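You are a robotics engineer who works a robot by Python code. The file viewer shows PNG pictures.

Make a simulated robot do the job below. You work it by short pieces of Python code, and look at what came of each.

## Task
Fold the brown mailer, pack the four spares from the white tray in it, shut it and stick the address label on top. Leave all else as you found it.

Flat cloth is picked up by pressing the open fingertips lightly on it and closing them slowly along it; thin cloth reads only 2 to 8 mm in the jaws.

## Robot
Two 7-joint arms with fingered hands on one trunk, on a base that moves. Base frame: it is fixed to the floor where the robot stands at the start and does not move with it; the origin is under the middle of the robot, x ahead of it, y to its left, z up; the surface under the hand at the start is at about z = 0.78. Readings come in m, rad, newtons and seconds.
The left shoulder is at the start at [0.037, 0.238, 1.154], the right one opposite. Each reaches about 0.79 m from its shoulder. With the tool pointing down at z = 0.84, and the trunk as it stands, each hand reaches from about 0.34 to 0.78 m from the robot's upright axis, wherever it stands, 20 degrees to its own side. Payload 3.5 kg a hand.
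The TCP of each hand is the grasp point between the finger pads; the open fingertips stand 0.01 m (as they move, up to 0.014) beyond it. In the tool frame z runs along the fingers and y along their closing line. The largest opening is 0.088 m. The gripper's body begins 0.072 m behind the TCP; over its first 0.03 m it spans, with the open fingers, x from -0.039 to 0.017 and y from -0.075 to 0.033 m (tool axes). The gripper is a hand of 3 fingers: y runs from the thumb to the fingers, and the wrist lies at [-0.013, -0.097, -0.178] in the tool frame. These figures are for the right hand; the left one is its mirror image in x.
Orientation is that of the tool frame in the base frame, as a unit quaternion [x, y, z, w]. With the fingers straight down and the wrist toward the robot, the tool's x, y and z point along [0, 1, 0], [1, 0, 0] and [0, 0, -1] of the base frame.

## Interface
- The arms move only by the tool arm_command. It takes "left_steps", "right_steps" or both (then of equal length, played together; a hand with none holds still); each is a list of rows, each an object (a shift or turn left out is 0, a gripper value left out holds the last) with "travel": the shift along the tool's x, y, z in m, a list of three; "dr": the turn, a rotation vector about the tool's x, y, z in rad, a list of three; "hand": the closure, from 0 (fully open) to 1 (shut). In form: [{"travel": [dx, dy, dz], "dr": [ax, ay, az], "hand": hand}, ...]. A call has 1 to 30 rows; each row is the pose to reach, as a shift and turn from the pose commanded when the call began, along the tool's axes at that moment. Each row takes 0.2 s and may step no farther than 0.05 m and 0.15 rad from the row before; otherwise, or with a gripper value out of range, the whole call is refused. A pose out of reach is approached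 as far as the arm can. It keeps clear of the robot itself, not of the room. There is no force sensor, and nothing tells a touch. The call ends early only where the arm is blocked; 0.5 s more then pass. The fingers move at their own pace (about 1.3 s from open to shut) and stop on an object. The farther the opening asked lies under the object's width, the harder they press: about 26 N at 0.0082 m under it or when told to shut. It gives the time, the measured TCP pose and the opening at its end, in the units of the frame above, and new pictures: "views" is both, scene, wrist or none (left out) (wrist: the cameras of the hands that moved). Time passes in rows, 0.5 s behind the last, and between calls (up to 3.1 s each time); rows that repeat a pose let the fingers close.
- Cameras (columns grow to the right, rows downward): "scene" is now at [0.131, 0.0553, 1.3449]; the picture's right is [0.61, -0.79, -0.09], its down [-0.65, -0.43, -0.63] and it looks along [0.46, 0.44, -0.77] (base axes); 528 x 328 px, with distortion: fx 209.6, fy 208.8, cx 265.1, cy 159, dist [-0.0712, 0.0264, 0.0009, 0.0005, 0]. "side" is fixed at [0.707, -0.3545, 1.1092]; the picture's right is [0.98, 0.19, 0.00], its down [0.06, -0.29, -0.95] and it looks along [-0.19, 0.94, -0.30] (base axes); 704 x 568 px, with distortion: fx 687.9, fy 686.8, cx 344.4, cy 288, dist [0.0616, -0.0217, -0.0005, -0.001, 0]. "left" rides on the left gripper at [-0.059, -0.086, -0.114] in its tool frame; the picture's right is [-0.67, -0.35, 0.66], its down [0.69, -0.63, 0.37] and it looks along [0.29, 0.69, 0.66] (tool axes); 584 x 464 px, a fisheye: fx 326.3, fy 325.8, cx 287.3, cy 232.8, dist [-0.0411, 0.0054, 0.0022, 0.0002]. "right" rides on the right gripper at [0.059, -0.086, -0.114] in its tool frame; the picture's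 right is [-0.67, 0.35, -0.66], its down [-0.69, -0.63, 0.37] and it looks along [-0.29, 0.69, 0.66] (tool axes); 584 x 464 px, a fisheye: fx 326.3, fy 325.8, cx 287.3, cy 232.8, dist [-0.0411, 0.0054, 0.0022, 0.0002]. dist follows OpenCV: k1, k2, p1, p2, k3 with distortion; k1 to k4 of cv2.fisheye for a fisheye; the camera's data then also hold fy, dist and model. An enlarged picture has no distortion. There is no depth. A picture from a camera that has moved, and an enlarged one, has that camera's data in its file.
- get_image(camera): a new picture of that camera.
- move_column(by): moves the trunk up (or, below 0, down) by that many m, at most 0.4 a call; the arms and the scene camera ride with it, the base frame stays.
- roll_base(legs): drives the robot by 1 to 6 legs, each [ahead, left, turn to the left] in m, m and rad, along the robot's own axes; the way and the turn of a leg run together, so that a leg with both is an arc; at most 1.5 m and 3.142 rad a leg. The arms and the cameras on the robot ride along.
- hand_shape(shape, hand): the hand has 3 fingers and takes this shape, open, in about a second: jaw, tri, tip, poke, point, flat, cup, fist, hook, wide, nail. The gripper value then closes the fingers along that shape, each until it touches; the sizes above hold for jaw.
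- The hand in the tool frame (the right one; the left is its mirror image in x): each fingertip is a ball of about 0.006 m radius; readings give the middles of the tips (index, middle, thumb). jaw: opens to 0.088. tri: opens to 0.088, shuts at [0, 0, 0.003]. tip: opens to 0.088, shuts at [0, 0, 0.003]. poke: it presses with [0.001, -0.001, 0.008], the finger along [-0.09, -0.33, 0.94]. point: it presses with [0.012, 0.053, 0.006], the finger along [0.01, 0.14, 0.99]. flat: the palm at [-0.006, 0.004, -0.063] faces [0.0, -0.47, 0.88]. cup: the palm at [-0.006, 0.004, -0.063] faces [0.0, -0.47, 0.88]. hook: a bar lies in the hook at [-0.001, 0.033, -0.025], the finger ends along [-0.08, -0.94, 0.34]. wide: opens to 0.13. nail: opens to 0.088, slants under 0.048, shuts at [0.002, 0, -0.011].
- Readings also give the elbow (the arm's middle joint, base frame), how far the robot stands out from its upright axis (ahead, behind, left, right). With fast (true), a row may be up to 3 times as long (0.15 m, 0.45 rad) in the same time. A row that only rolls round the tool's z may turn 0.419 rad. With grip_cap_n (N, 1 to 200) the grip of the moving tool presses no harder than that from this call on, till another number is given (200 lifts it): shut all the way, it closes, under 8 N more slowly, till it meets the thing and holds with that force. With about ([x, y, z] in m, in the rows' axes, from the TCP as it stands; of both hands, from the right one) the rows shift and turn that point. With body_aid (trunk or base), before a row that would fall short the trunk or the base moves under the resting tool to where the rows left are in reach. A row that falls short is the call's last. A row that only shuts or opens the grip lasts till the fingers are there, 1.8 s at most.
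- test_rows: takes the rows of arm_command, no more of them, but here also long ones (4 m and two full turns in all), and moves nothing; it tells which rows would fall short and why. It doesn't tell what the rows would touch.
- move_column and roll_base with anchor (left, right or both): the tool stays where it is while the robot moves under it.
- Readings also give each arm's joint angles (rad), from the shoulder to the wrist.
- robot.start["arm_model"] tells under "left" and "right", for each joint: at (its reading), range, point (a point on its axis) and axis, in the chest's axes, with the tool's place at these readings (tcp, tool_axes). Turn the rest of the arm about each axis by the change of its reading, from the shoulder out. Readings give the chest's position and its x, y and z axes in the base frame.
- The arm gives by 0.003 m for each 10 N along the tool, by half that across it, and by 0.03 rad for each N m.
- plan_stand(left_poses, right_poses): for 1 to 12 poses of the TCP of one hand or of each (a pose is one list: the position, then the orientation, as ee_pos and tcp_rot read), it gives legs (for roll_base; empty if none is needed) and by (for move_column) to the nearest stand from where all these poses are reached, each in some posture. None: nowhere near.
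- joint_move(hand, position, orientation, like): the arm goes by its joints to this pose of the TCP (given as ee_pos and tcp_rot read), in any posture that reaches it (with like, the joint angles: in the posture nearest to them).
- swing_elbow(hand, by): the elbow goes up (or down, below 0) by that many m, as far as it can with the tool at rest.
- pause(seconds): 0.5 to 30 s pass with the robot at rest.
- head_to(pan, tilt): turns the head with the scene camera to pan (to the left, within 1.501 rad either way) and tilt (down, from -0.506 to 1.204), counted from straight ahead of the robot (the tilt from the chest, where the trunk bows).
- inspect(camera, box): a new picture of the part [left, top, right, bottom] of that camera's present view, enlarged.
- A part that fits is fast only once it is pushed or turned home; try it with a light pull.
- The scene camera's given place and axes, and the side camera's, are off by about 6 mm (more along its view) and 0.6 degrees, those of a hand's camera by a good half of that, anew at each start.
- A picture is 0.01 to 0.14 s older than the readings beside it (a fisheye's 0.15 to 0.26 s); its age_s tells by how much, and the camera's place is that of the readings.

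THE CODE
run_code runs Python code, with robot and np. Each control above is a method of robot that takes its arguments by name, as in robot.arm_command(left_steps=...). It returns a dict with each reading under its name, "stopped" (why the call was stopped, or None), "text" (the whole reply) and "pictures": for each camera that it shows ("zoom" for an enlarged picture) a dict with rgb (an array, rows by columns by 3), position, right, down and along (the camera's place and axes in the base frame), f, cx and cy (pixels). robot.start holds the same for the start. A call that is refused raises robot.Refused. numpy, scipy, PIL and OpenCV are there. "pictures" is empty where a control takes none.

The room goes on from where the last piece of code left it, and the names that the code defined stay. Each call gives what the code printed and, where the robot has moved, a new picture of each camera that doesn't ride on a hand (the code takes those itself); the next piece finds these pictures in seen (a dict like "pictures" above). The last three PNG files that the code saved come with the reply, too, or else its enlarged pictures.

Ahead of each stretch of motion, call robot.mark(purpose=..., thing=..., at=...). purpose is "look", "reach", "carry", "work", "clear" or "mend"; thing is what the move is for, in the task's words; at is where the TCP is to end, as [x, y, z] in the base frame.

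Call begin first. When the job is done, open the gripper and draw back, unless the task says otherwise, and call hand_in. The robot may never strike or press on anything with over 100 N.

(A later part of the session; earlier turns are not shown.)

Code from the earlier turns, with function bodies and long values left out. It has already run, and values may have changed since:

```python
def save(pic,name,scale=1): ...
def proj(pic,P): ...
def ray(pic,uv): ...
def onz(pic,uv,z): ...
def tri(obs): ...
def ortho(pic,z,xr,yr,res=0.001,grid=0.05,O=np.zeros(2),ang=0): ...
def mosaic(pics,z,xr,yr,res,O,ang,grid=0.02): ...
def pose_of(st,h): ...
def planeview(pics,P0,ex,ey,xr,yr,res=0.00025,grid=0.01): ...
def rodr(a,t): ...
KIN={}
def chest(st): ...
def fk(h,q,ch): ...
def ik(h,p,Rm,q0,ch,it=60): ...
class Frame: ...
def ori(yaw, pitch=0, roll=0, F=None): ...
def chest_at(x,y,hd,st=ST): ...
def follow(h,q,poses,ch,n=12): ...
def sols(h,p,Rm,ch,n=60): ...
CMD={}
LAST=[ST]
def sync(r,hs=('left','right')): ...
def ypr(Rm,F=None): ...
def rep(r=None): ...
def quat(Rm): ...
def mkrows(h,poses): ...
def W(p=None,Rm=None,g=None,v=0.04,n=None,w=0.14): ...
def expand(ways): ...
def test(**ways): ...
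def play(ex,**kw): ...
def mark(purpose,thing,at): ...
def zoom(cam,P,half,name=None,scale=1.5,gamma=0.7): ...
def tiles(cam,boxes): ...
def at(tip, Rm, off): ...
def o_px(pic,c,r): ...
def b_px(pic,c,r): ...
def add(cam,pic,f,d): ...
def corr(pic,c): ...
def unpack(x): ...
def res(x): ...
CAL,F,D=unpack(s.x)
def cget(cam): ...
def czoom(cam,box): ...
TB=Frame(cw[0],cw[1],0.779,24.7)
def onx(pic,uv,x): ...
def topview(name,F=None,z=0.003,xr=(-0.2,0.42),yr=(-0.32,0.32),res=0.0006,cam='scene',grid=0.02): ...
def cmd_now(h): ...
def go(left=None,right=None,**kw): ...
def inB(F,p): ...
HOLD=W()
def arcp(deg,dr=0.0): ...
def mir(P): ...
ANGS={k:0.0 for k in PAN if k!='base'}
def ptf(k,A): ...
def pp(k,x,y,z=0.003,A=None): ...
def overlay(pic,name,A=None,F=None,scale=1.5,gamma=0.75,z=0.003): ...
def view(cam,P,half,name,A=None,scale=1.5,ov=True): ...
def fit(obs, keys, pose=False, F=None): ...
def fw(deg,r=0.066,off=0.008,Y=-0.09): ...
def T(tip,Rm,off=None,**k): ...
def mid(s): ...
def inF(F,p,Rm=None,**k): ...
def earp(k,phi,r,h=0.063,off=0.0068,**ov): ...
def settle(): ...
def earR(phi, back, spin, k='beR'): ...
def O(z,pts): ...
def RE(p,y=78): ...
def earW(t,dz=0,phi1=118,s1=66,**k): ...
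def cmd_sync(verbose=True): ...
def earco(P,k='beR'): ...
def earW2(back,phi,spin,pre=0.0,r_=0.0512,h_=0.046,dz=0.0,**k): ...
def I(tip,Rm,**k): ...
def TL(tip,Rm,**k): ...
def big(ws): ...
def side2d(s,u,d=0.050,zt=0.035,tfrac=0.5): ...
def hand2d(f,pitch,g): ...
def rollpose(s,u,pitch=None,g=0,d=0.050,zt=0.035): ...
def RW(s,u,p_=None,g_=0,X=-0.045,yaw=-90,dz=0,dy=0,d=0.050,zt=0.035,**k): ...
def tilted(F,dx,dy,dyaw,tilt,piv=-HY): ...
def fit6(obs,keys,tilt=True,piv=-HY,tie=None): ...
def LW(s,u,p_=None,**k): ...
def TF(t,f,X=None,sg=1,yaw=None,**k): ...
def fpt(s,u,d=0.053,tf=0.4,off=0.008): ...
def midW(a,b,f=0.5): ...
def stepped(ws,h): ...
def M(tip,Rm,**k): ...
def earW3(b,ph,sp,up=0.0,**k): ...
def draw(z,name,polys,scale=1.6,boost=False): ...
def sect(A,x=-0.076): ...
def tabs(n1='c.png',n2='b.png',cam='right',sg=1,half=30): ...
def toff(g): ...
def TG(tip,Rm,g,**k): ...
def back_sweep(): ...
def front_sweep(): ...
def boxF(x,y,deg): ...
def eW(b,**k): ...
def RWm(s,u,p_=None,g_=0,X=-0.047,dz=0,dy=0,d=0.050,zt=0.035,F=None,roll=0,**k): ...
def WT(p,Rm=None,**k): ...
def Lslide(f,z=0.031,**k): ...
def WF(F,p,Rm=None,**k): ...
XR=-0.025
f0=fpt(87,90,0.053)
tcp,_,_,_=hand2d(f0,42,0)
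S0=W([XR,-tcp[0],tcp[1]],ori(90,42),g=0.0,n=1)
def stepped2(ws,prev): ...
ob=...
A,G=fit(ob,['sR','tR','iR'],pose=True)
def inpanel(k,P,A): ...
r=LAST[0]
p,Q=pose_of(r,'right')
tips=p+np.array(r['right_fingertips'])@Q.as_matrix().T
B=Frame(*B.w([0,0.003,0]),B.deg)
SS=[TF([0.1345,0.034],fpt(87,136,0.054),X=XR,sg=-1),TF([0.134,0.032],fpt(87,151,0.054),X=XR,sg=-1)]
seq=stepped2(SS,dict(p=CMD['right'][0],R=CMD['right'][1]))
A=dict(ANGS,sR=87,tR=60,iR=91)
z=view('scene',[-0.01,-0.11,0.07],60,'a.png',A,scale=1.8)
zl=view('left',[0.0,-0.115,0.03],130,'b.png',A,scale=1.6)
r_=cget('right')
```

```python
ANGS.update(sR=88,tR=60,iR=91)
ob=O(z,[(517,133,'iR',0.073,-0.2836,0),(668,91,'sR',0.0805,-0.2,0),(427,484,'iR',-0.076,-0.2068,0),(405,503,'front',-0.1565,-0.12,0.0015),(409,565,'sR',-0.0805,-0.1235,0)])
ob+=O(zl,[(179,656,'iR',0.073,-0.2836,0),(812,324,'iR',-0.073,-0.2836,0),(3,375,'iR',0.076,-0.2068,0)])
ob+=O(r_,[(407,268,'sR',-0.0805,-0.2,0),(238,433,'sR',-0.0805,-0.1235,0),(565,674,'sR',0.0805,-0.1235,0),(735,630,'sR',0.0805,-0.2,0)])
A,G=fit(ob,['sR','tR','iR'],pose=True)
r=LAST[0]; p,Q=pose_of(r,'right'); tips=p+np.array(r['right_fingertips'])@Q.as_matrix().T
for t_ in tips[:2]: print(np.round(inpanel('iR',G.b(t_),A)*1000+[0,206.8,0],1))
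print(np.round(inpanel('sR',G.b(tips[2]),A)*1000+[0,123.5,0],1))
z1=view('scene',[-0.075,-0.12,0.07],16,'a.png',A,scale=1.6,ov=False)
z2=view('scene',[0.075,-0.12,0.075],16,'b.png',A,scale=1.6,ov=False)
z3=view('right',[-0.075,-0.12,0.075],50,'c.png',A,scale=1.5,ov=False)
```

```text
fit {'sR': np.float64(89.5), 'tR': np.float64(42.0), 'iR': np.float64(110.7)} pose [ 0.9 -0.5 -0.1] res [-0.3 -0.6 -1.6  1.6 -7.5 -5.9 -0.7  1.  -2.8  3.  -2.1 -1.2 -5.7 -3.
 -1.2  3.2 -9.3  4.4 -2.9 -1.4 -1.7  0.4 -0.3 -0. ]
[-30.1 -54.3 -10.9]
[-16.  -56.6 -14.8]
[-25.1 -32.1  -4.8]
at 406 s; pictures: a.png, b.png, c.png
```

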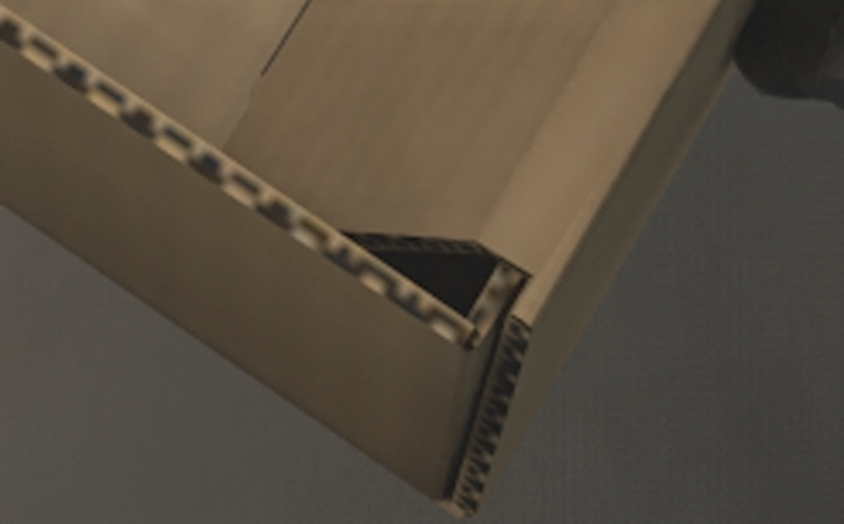

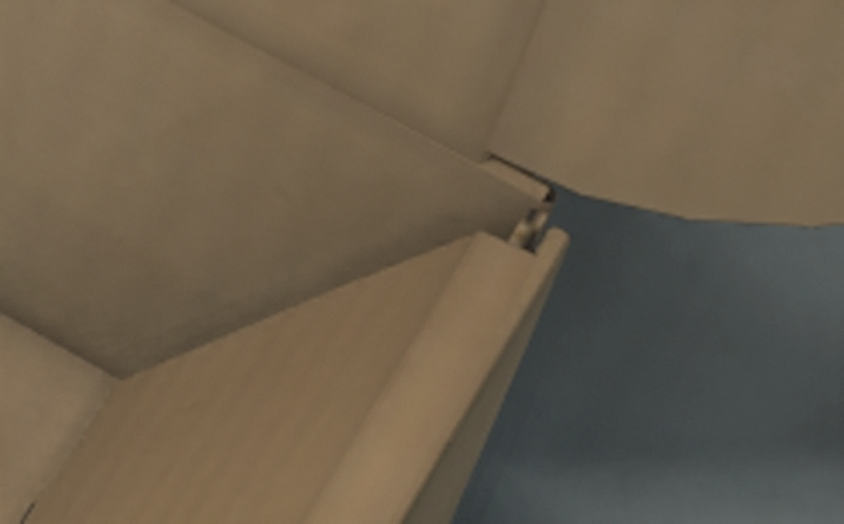

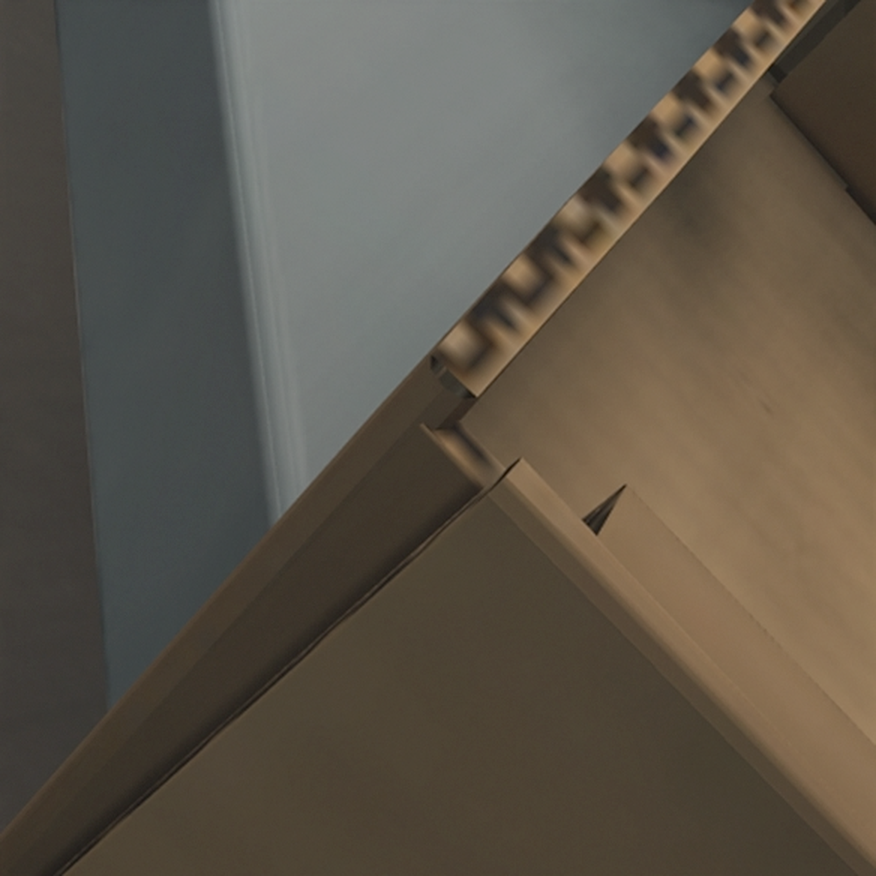

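```python
B=Frame(*B.w([0.0005,-0.001,0]),B.deg)
SS=[W([XR,-0.117,0.033],ori(90,4),g=0.72),W([XR,-0.1205,0.031],ori(90,0),g=0.83)]
seq=stepped2(SS,dict(p=CMD['right'][0],R=CMD['right'][1]))
mark('work','right inner wall of the mailer',B.b(seq[-1]['p']))
go(left=[HOLD],right=seq)
A=dict(ANGS,sR=89,tR=50,iR=128)
z=view('scene',[-0.01,-0.11,0.07],60,'a.png',A,scale=1.8)
zl=view('left',[0.0,-0.115,0.02],110,'b.png',A,scale=1.6,ov=False); draw(zl,'b.png',[],scale=1.6,boost=True)
r_=cget('right'); overlay(r_,'c.png',A,scale=1.6); r_['scale']=1.6
```

```text
left B [31.6 41.9 11.9] ypr [-50.8   0.5   0.5] err [ 1.4 -0.5  7.9] [-0.  -0.4  0. ] gap 0.0 q [ 0.92  0.62 -0.95  1.62  1.62 -1.18 -0.24]
    tipsB [[25.6, 42.1, 10.7], [39.4, 47.0, 9.8], [33.6, 40.1, 12.5]] tool [[-4.5, -3.9, 1.1], [9.3, 1.0, 2.2], [0.4, 2.7, -0.6]]
right B [ -24.2 -117.    36. ] ypr [89.9  1.  -0. ] err [0.8 3.5 5. ] [ 1.  -0.  -0.1] gap 0.0239 q [ 0.82  0.99 -1.23  2.38  0.84 -1.16  0.99]
    tipsB [[-29.2, -97.9, 33.2], [-14.9, -96.8, 34.5], [-23.6, -128.8, 34.6]] tool [[5.1, 19.1, 3.1], [-9.2, 20.2, 1.9], [-0.6, -11.8, 1.2]]
at 407 s; pictures: scene, side, a.png, b.png, c.png
```

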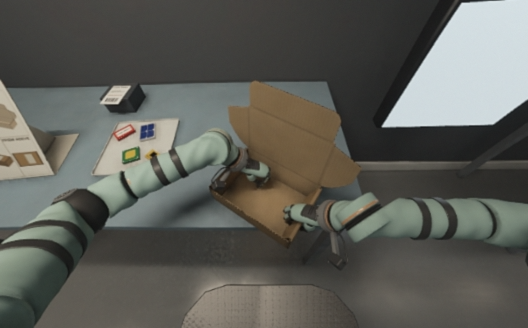

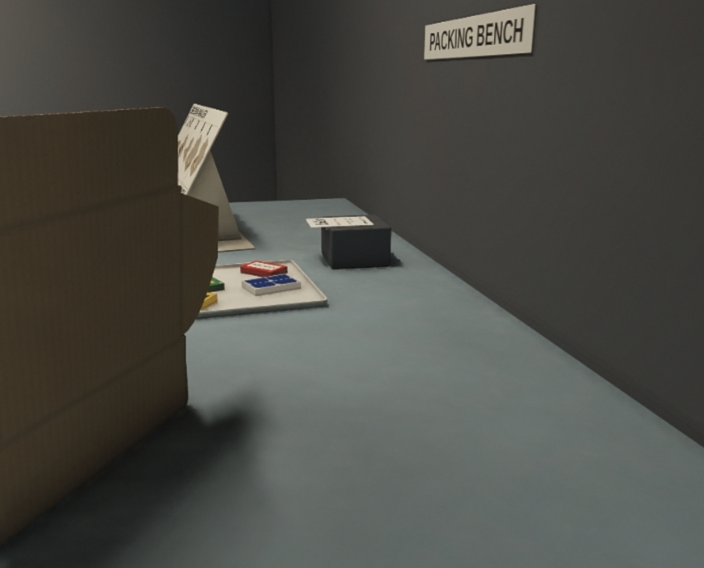

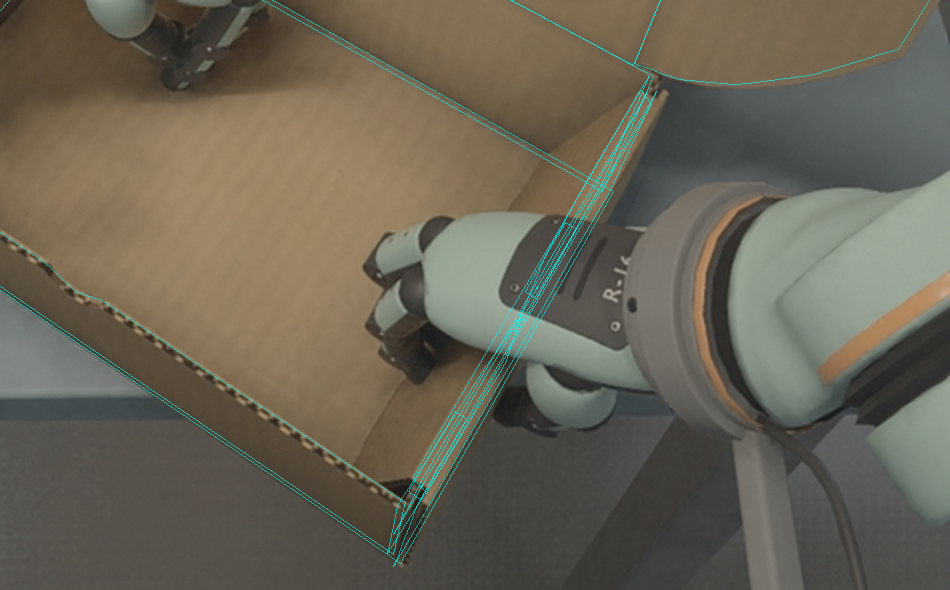

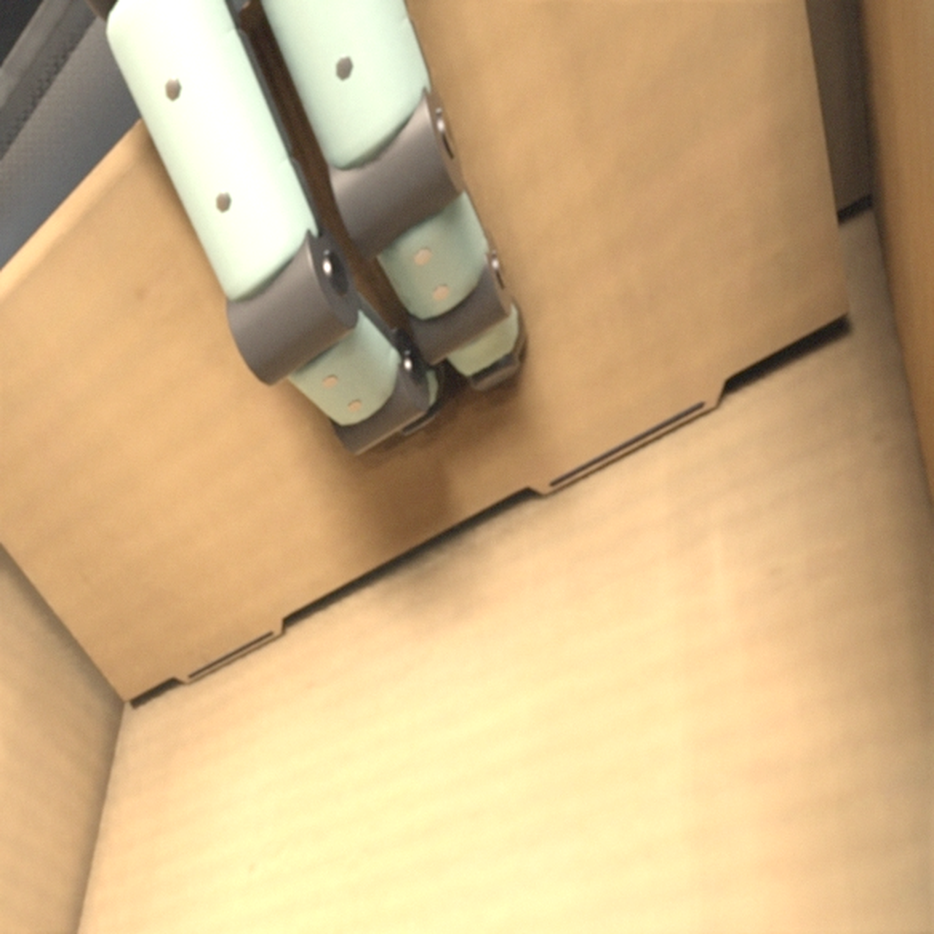

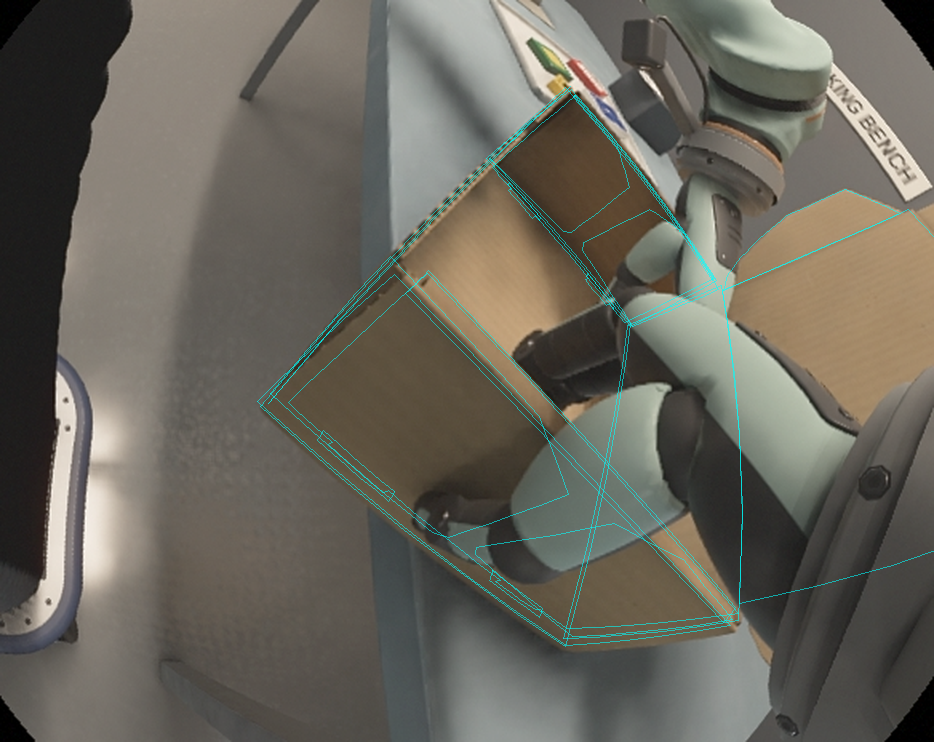

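```python
seq=[W([XR,-0.1205,0.0385],ori(90,0),n=3)]
mark('work','right inner wall of the mailer',B.b(seq[-1]['p']))
go(left=[HOLD],right=seq)
z=view('scene',[-0.01,-0.11,0.07],60,'a.png',A,scale=1.8)
zl=view('left',[0.0,-0.115,0.02],110,'b.png',A,scale=1.6,ov=False); draw(zl,'b.png',[],scale=1.6,boost=True)
```

```text
left B [31.9 41.  11.4] ypr [-50.8   0.5   0.5] err [ 1.8 -1.4  7.4] [-0.  -0.4  0. ] gap 0.0 q [ 0.92  0.62 -0.95  1.62  1.62 -1.18 -0.23]
    tipsB [[26.0, 41.2, 10.2], [39.8, 46.1, 9.3], [34.0, 39.2, 12.0]] tool [[-4.5, -3.9, 1.1], [9.3, 1.0, 2.2], [0.4, 2.7, -0.6]]
right B [ -24.7 -119.1   36.6] ypr [90.   0.5 -0.1] err [ 0.3  1.4 -1.9] [ 0.5 -0.1  0. ] gap 0.0209 q [ 0.83  0.99 -1.23  2.39  0.87 -1.18  1.  ]
    tipsB [[-29.8, -102.1, 33.7], [-15.1, -101.3, 34.7], [-24.5, -130.0, 35.5]] tool [[5.1, 16.9, 3.0], [-9.6, 17.8, 2.1], [-0.2, -10.9, 1.0]]
at 408 s; pictures: scene, side, a.png, b.png
```

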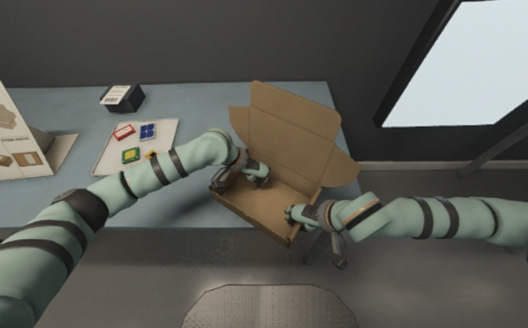

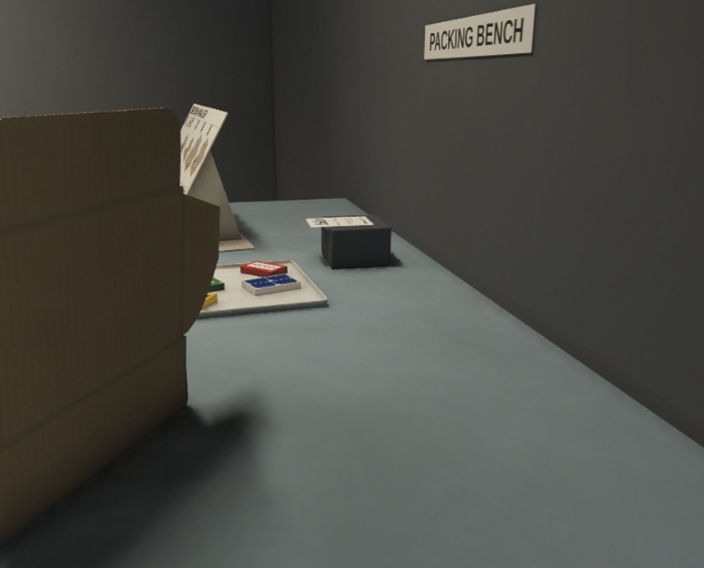

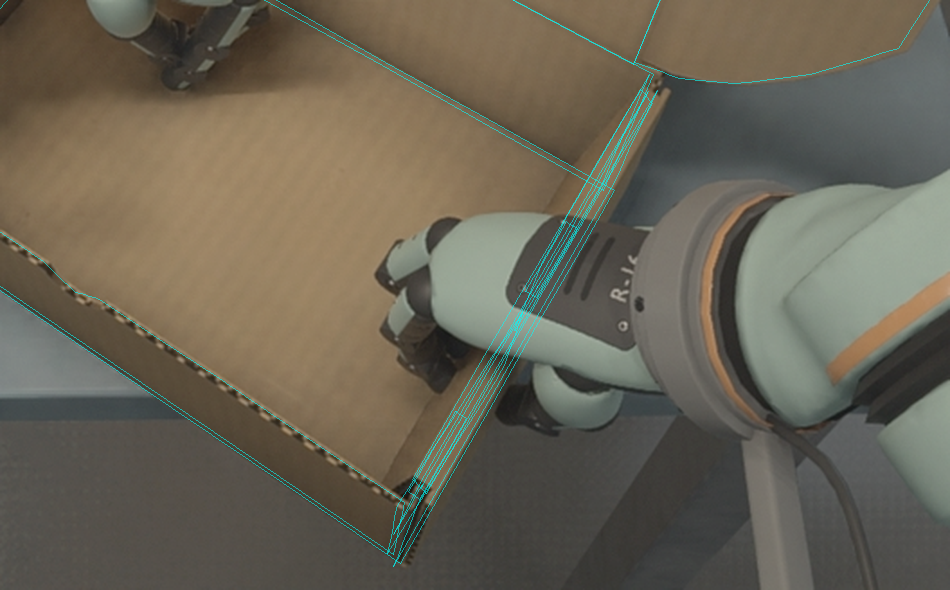

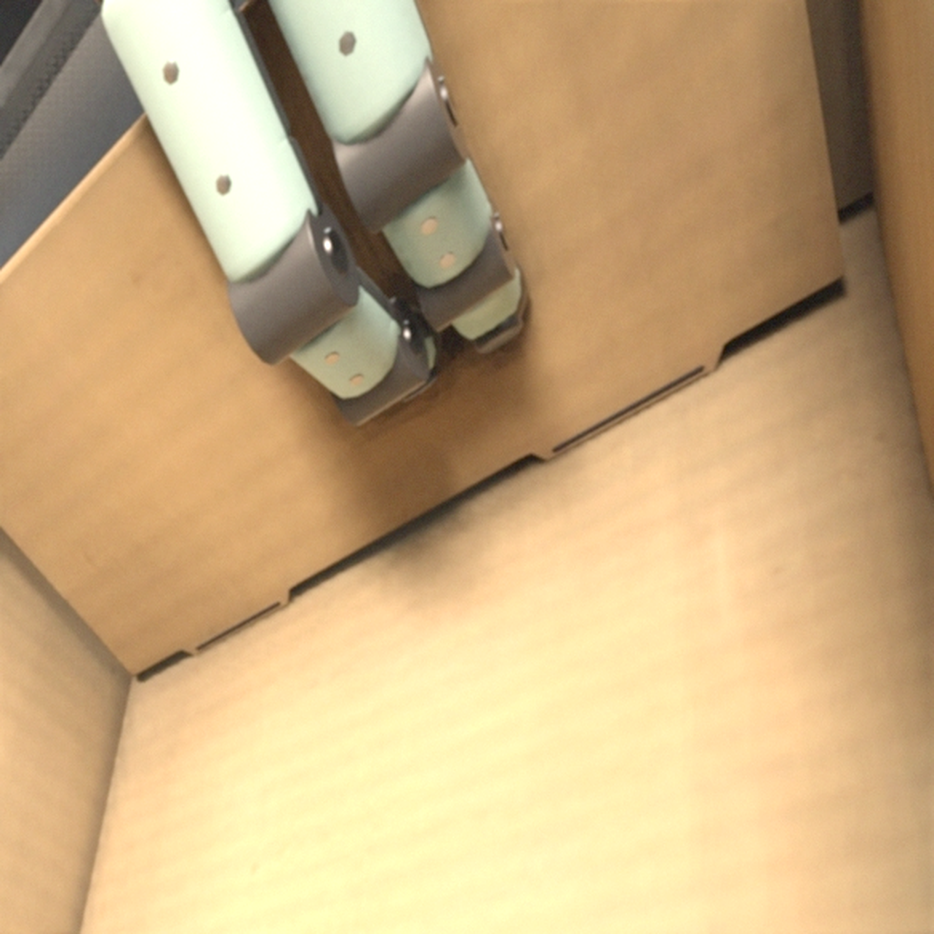

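```python
seq=[W([XR,-0.1215,0.0385],ori(90,0),g=0.92,n=1),W(n=2)]
go(left=[HOLD],right=seq)
z=view('scene',[-0.01,-0.11,0.07],60,'a.png',A,scale=1.8)
zl=view('left',[0.0,-0.115,0.02],110,'b.png',A,scale=1.6,ov=False); draw(zl,'b.png',[],scale=1.6,boost=True)
```

```text
left B [32.1 41.4 11.4] ypr [-50.8   0.4   0.4] err [ 1.9 -1.   7.4] [-0.1 -0.3  0. ] gap 0.0 q [ 0.92  0.62 -0.95  1.62  1.62 -1.18 -0.23]
    tipsB [[26.1, 41.6, 10.2], [39.5, 46.8, 9.2], [34.1, 39.6, 12.0]] tool [[-4.5, -3.9, 1.1], [9.2, 0.5, 2.3], [0.4, 2.7, -0.6]]
right B [ -24.3 -121.5   37.1] ypr [89.9  0.1  0.1] err [ 0.7 -0.  -1.4] [ 0.1  0.1 -0.1] gap 0.0125 q [ 0.83  1.   -1.23  2.39  0.87 -1.18  1.  ]
    tipsB [[-27.3, -111.6, 35.1], [-15.1, -110.9, 37.1], [-23.9, -128.5, 35.8]] tool [[3.0, 9.9, 2.0], [-9.2, 10.7, 0.0], [-0.4, -7.0, 1.3]]
at 409 s; pictures: scene, side, a.png, b.png
```

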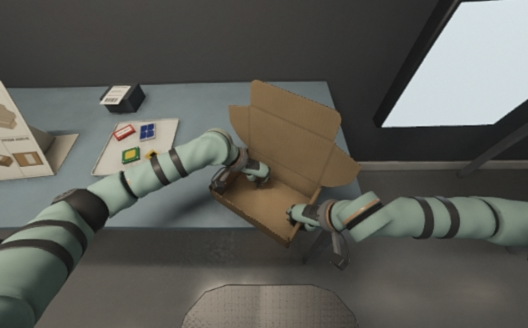

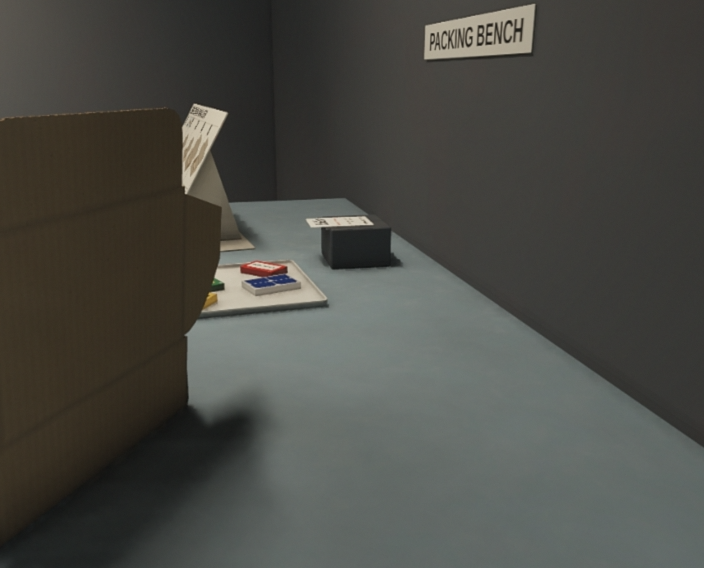

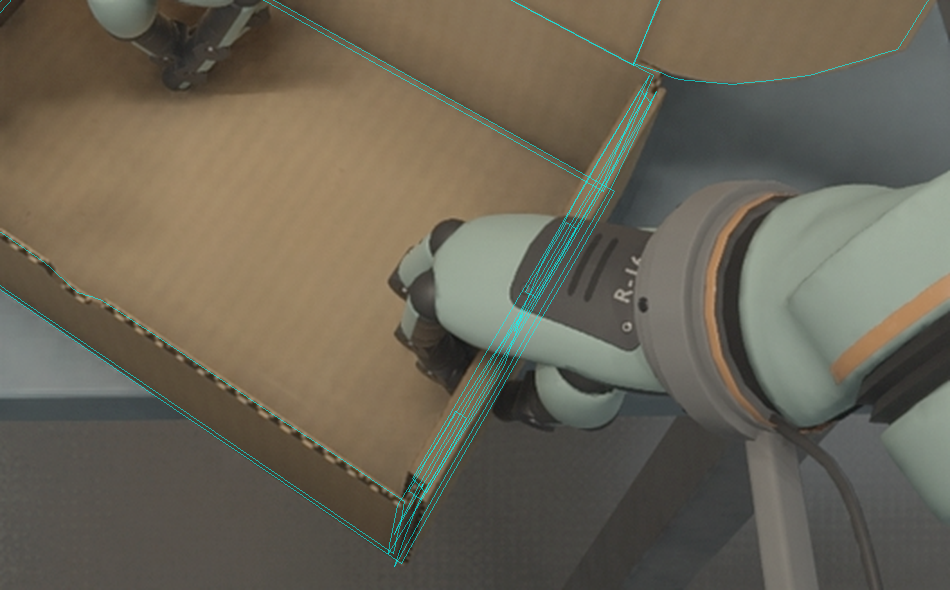

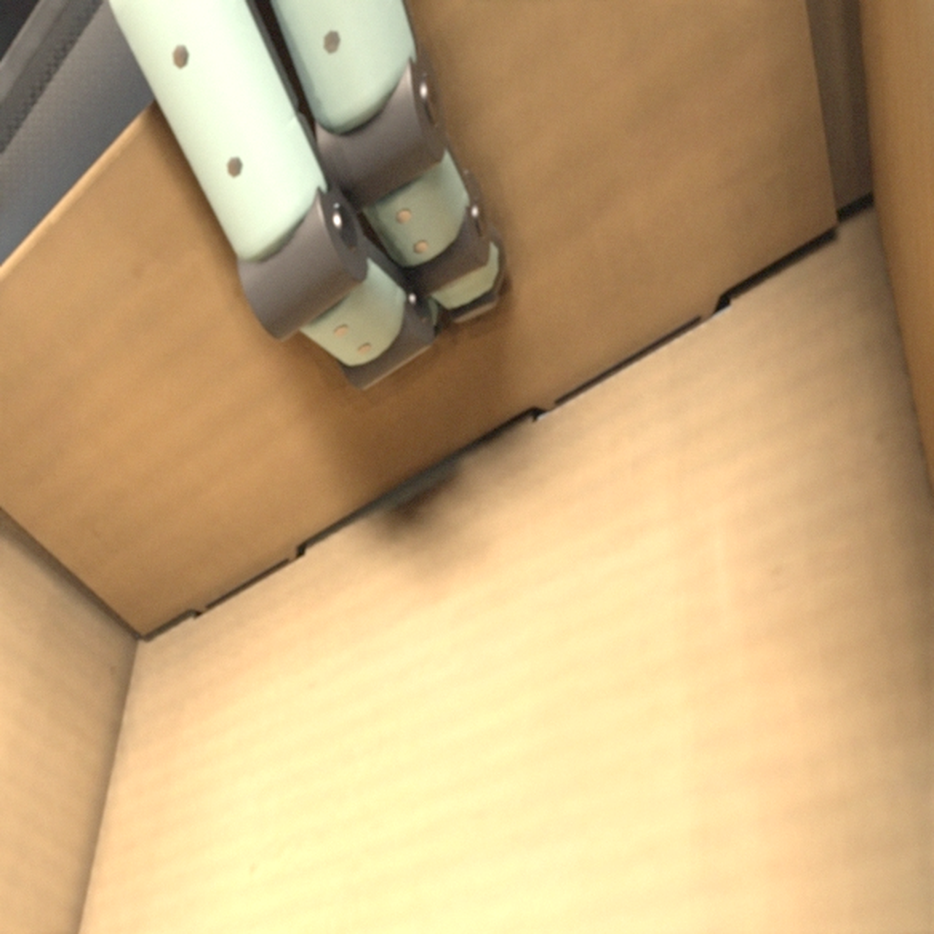

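```python
seq=[W([XR-0.002,-0.121,0.027],ori(90,0,22),g=0.885,w=0.09),W([XR-0.002,-0.121,0.007],ori(90,0,22),v=0.005)]
seq=[W(g=0.885,n=1)]+seq
test(right=seq)
mark('work','top of the right inner wall',B.b(seq[-1]['p']))
go(left=[HOLD],right=seq)
z=view('scene',[-0.01,-0.11,0.07],80,'a.png',A,scale=1.8)
zl=view('left',[0.0,-0.115,0.02],110,'b.png',A,scale=1.6,ov=False); draw(zl,'b.png',[],scale=1.6,boost=True)
r_=cget('right'); overlay(r_,'c.png',A,scale=1.6); r_['scale']=1.6
```

```text
TEST rows 10 every row is in reach
right fingertips at the last pose, as now bent (base frame): [[0.271, 0.048, 0.785], [0.284, 0.048, 0.783], [0.272, 0.032, 0.785]]
left B [32.  41.4 11.4] ypr [-50.7   0.5   0.6] err [ 1.8 -1.   7.4] [ 0.  -0.5  0.1] gap 0.0 q [ 0.92  0.61 -0.95  1.61  1.62 -1.18 -0.24]
    tipsB [[26.0, 41.6, 10.2], [39.6, 47.2, 9.9], [34.0, 39.6, 12.0]] tool [[-4.5, -3.9, 1.1], [9.6, 0.3, 1.6], [0.4, 2.7, -0.6]]
right B [ -24.7 -119.    17.1] ypr [90.1  0.3 20.5] err [ 2.3  2.  10.1] [ 0.2 -1.5  0. ] gap 0.0125 q [ 0.87  1.05 -1.27  2.16  1.26 -0.72  0.61]
    tipsB [[-28.9, -111.8, 16.8], [-16.7, -105.9, 11.9], [-26.8, -129.3, 16.4]] tool [[3.9, 7.2, 1.8], [-9.3, 13.0, 2.1], [1.8, -10.3, 1.4]]
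at 412 s; pictures: scene, side, a.png, b.png, c.png
```

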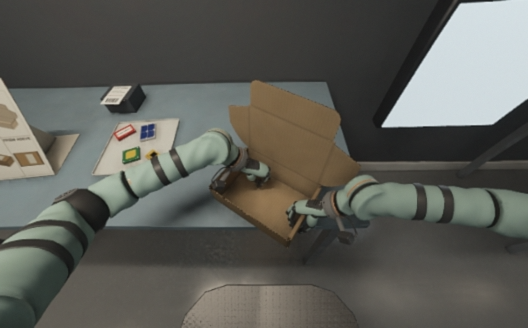

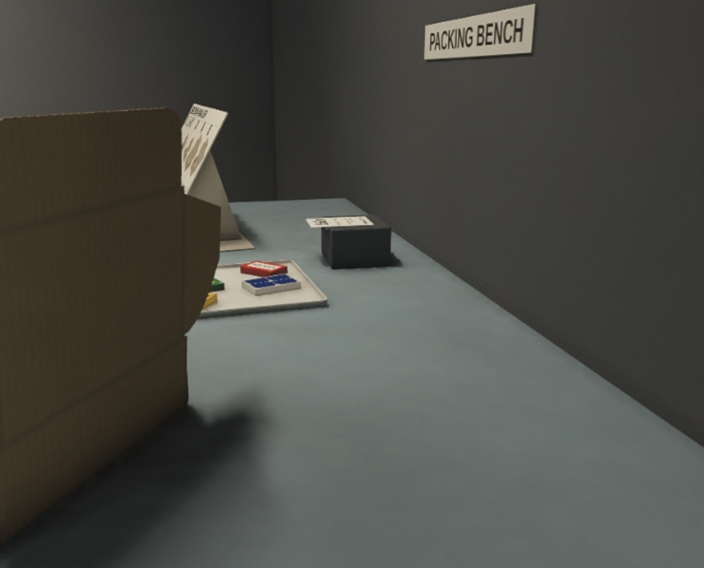

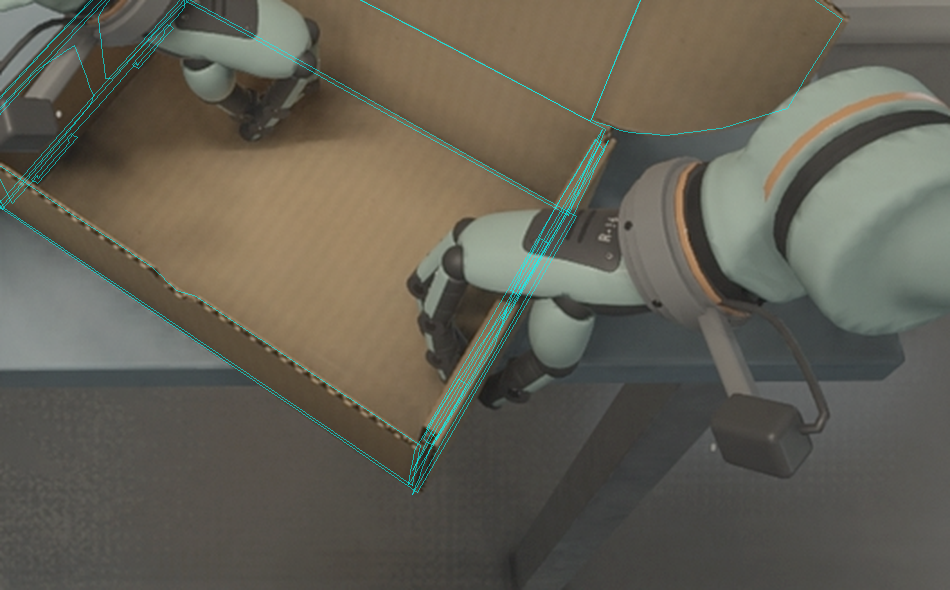

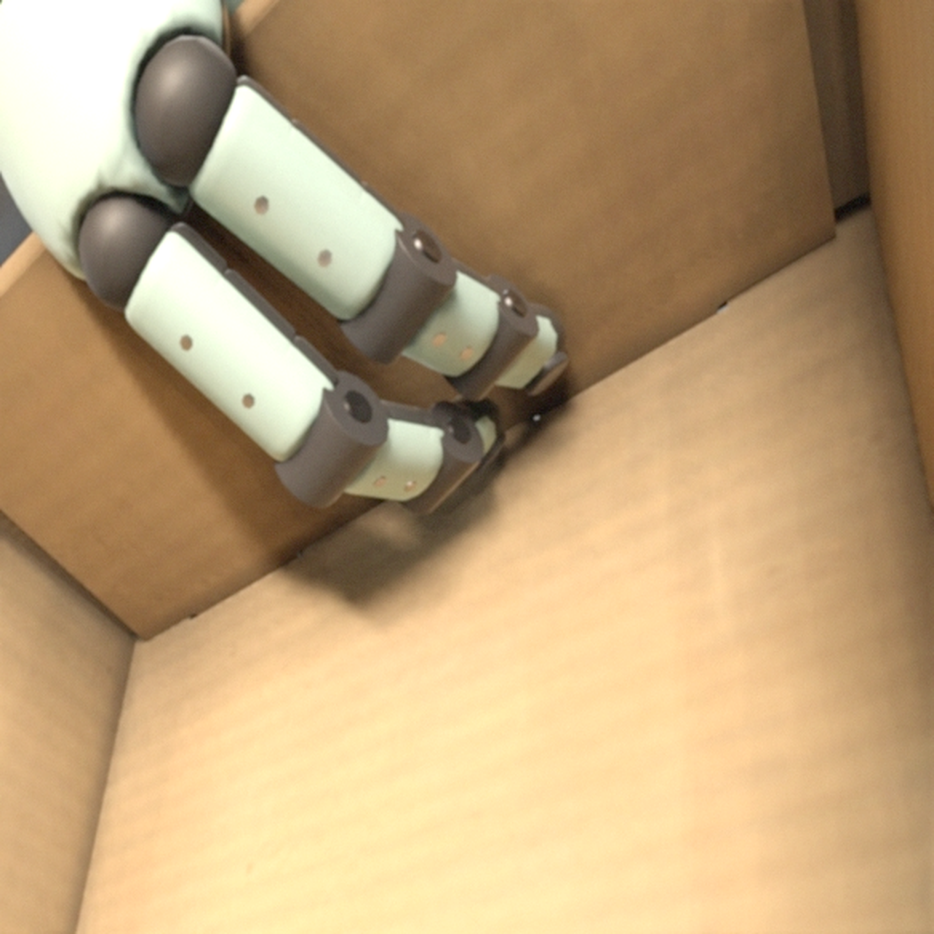

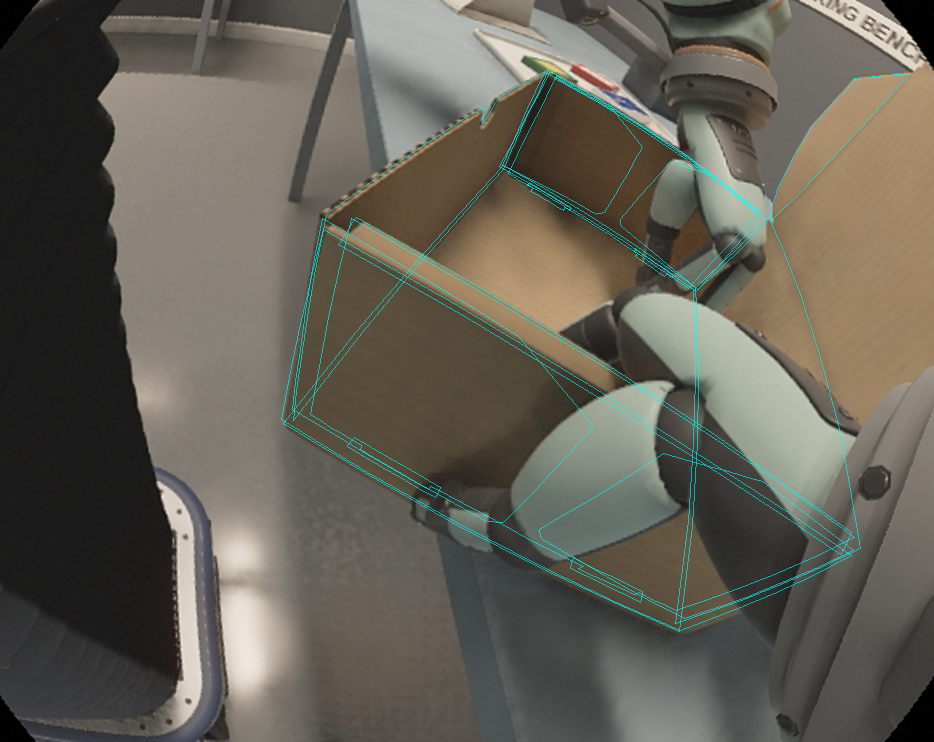

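```python
ANGS.update(sR=90,tR=75,iR=105,sL=90,tL=75,iL=105)
print(TB.b(np.array(LAST[0]['chest position'])))
def viewT(cam,P,half,name,scale=1.6):
    z=corr(zoom(cam,TB.w(P),half),CAL[cam]); save({'rgb':(255*(z['rgb']/255.)**0.85).astype(np.uint8)},name,scale); z['scale']=scale; return z
zt=viewT('scene',[0.3,0.75,0.01],55,'a.png',1.9)
zd=viewT('scene',[0.52,0.86,0.05],32,'b.png',1.9)
zs=viewT('side',[0.48,0.8,0.03],130,'c.png',1.4)
```

```text
[-0.31915862  0.28256756  0.371     ]
at 412 s; pictures: a.png, b.png, c.png
```

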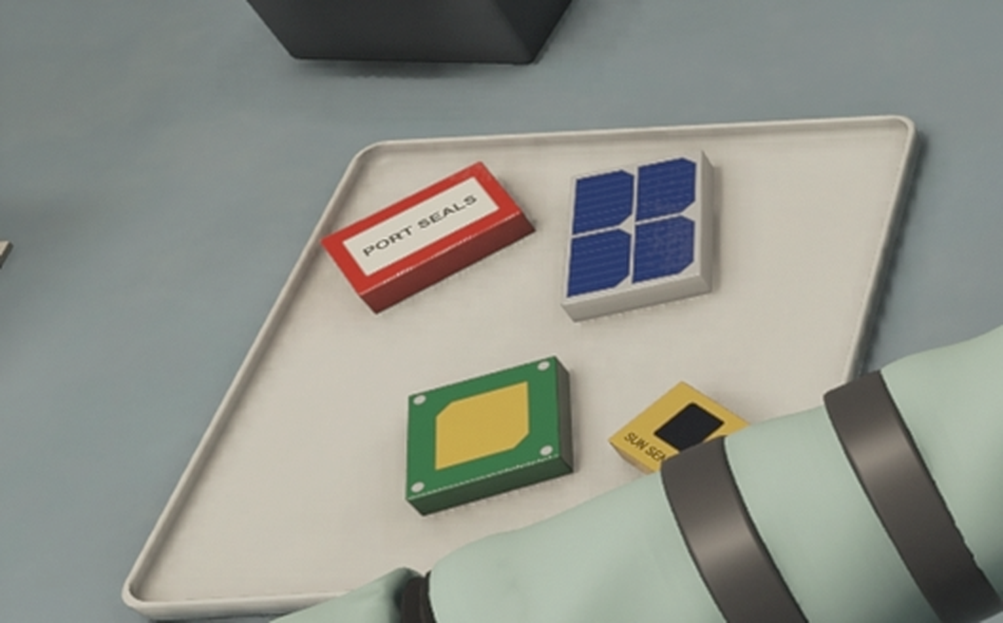

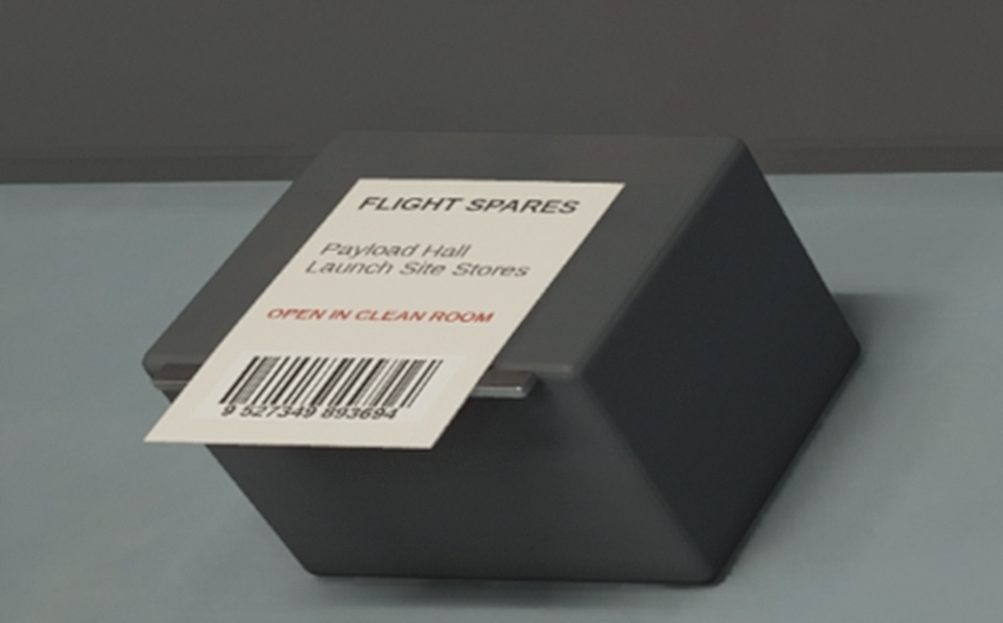

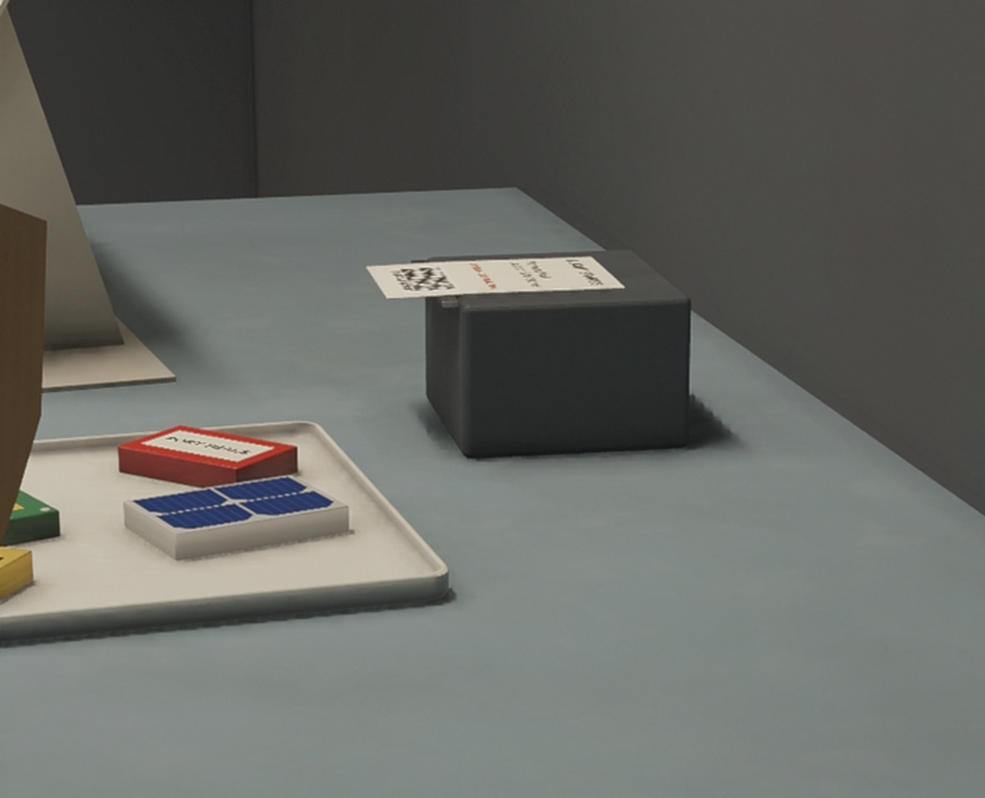

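```python
def px(z,uv): return (np.array(uv,float)+0.5)/z['scale']-0.5
def tr2(a,ua,b,ub):
    P=tri([(a,px(a,ua)),(b,px(b,ub))]); P=P[0] if isinstance(P,tuple) else P
    return np.round(TB.b(P)*1000,1), np.round(np.ravel(proj(a,P))-px(a,ua),1), np.round(np.ravel(proj(b,P))-px(b,ub),1)
def oz(z,uv,h): return np.round(TB.b(onz(z,px(z,uv),TB.o[2]+h))*1000,1)
print('label')
for ua,ub in [((145,441),(366,266)),((432,449),(387,298)),((625,184),(625,288)),((360,179),(592,257))]: print(tr2(zd,ua,zs,ub))
print('disp')
for ua,ub in [((718,582),(468,456)),((861,350),(688,444)),((573,373),(465,306)),((744,142),(690,299))]: print(tr2(zd,ua,zs,ub))
print('blue')
for ua,ub in [((561,303),(124,502)),((700,277),(176,534)),((703,150),(349,508)),((711,291),(177,559))]: print(tr2(zt,ua,zs,ub))
print('red')
for ua,ub in [((361,294),(119,447)),((521,211),(236,467)),((481,161),(297,447)),((321,241),(178,426)),((535,229),(237,486))]: print(tr2(zt,ua,zs,ub))
print('tray',tr2(zt,(912,121),zs,(446,573)),tr2(zt,(368,145),zs,(312,424)))
```

```text
label
(array([450.2, 917.6,  74.5]), array([-0.7, -2. ]), array([-0.7,  1.2]))
(array([445.9, 842. ,  74.4]), array([-0.7, -2.2]), array([-0.8,  1.4]))
(array([560. , 836.3,  74.8]), array([-0.4, -1.6]), array([-0.6,  1.1]))
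(array([564.6, 912.5,  74.6]), array([-0.6, -1.9]), array([-0.7,  1.2]))
disp
(array([478.8, 818. ,   2.1]), array([-0.6, -2. ]), array([-0.8,  1.4]))
(array([585.5, 814.3,   1.6]), array([-0.7, -2.7]), array([-1.2,  2. ]))
(array([477.9, 819. ,  73.6]), array([-0.7, -2.6]), array([-1. ,  1.7]))
(array([584.8, 813.6,  72.3]), array([-0.7, -3. ]), array([-1.1,  2. ]))
blue
(array([311.3, 738.5,  15.1]), array([-0.1, -0.4]), array([-0.2,  0.4]))
(array([326.6, 686. ,  14.8]), array([-0.4, -1.6]), array([-1.3,  1.8]))
(array([402.7, 708.5,  14.5]), array([-0.2, -0.6]), array([-0.5,  0.8]))
(array([327. , 685.8,   4.7]), array([-0.2, -0.7]), array([-0.6,  0.9]))
red
(array([317.3, 823.7,  16. ]), array([-0.2, -0.7]), array([-0.5,  0.8]))
(array([363.9, 773.9,  16.9]), array([-0.3, -0.9]), array([-0.6,  1. ]))
(array([396. , 804.1,  16. ]), array([-0.2, -0.8]), array([-0.5,  0.9]))
(array([347.8, 853.6,  16.2]), array([-0.2, -0.6]), array([-0.4,  0.7]))
(array([363.3, 772.6,   7.8]), array([-0.6, -2. ]), array([-1.5,  2.2]))
tray (array([425.4, 622.3,  10.6]), array([-0.3, -1.5]), array([-1.3,  1.9])) (array([413.2, 864.8,  10.2]), array([-0.2, -0.5]), array([-0.3,  0.6]))
at 412 s; pictures: none, as the robot has not moved
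```

```python
ch0=(np.array(LAST[0]['chest position']),np.array(LAST[0]['chest axes']).T)
def chest_at(x,y,dz=0):
    cur=TB.b(np.array([*LAST[0]['robot x, y, heading'][:2],0.779]))
    return (ch0[0]+TB.R@np.array([x-cur[0],y-cur[1],dz]),ch0[1])
print(TB.b(np.array([*LAST[0]['robot x, y, heading'][:2],0.779])))
def chk(h,p,Rm,ch,q0=None,tag=''):
    q0=LAST[0][h+'_joint angles'] if q0 is None else q0
    q,e=ik(h,p,Rm,q0,ch,it=150); P,Q,pts,axs=fk(h,q,ch)
    m=np.minimum(q-KIN[h]['rng'][:,0],KIN[h]['rng'][:,1]-q)
    print(tag,h,'e',round(e*1000,1),'q',np.round(q,2),'marg',round(m.min(),2),'wr',np.round(TB.b(pts[5])*1000),'d',round(np.linalg.norm(pts[5]-pts[1]),3)); return q
ch=chest_at(-0.28,0.47); F=boxF(0.15,0.41,0)
qL=[0.6,0.5,-0.6,1.6,0.8,-1.0,0]; qR=[0.6,0.5,-0.6,1.6,-0.8,1.0,0]
for nm,p,yaw in [('red',[0.356,0.814,0.015],43),('blue',[0.357,0.723,0.015],-73),('green',[0.235,0.76,0.015],-60),('yellow',[0.23,0.68,0.015],-45)]:
    chk('left',TB.w(p),ori(yaw,0,0,F=TB),ch,qL,nm)
# label, thumb on top
for hd in (0,15,30):
    z_=np.array([np.cos(np.radians(hd)),np.sin(np.radians(hd)),0]); y_=np.array([0,0,-1.]); Rm=TB.R@np.column_stack([np.cross(y_,z_),y_,z_])
    s=sols('left',TB.w([0.457,0.88,0.074]),Rm,ch,n=20); print('label',hd,[(round(m,2),np.round(q,2).tolist()) for m,q,e in s[:3]])
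zc=viewT('scene',[0.25,1.1,0.1],70,'a.png',1.6)
```

```text
[-0.33053281  0.28009417  0.        ]
red left e 0.0 q [ 0.79  0.25  0.13  1.15  0.22 -1.59  1.24] marg 0.66 wr [276. 757. 193.] d 0.525
blue left e 0.8 q [ 1.26  0.49 -0.62  0.19  2.08 -1.48 -1.16] marg 0.16 wr [340. 819. 193.] d 0.59
green left e 0.0 q [ 0.6   0.97 -0.52  1.48  1.85 -1.21 -0.47] marg 1.02 wr [198. 850. 193.] d 0.473
yellow left e 0.1 q [ 0.54  0.78 -0.46  1.71  1.36 -1.25  0.12] marg 0.81 wr [170. 757. 193.] d 0.43
label 0 [(np.float64(0.86), [1.27, 0.94, -1.67, 0.9, 0.93, -0.18, -2.04]), (np.float64(0.83), [1.3, 0.94, -1.74, 0.9, 0.86, -0.16, -1.93]), (np.float64(0.59), [1.4, 0.91, -1.97, 0.89, 0.31, -0.1, -1.23])]
label 15 [(np.float64(0.89), [1.0, 0.79, -0.9, 0.92, 0.64, -0.71, -1.97]), (np.float64(0.72), [0.87, 0.63, -0.41, 0.91, 0.51, -0.81, -2.28]), (np.float64(0.38), [1.25, -0.02, 1.54, 0.93, -0.27, -0.7, 2.57])]
label 30 [(np.float64(0.76), [1.05, 0.66, -0.84, 0.8, 0.5, -0.96, -1.66]), (np.float64(0.38), [1.51, 0.68, -2.19, 0.8, -2.41, 0.63, 1.71]), (np.float64(0.29), [1.42, 0.73, -1.91, 0.8, -2.57, 0.73, 1.55])]
at 412 s; pictures: a.png
```

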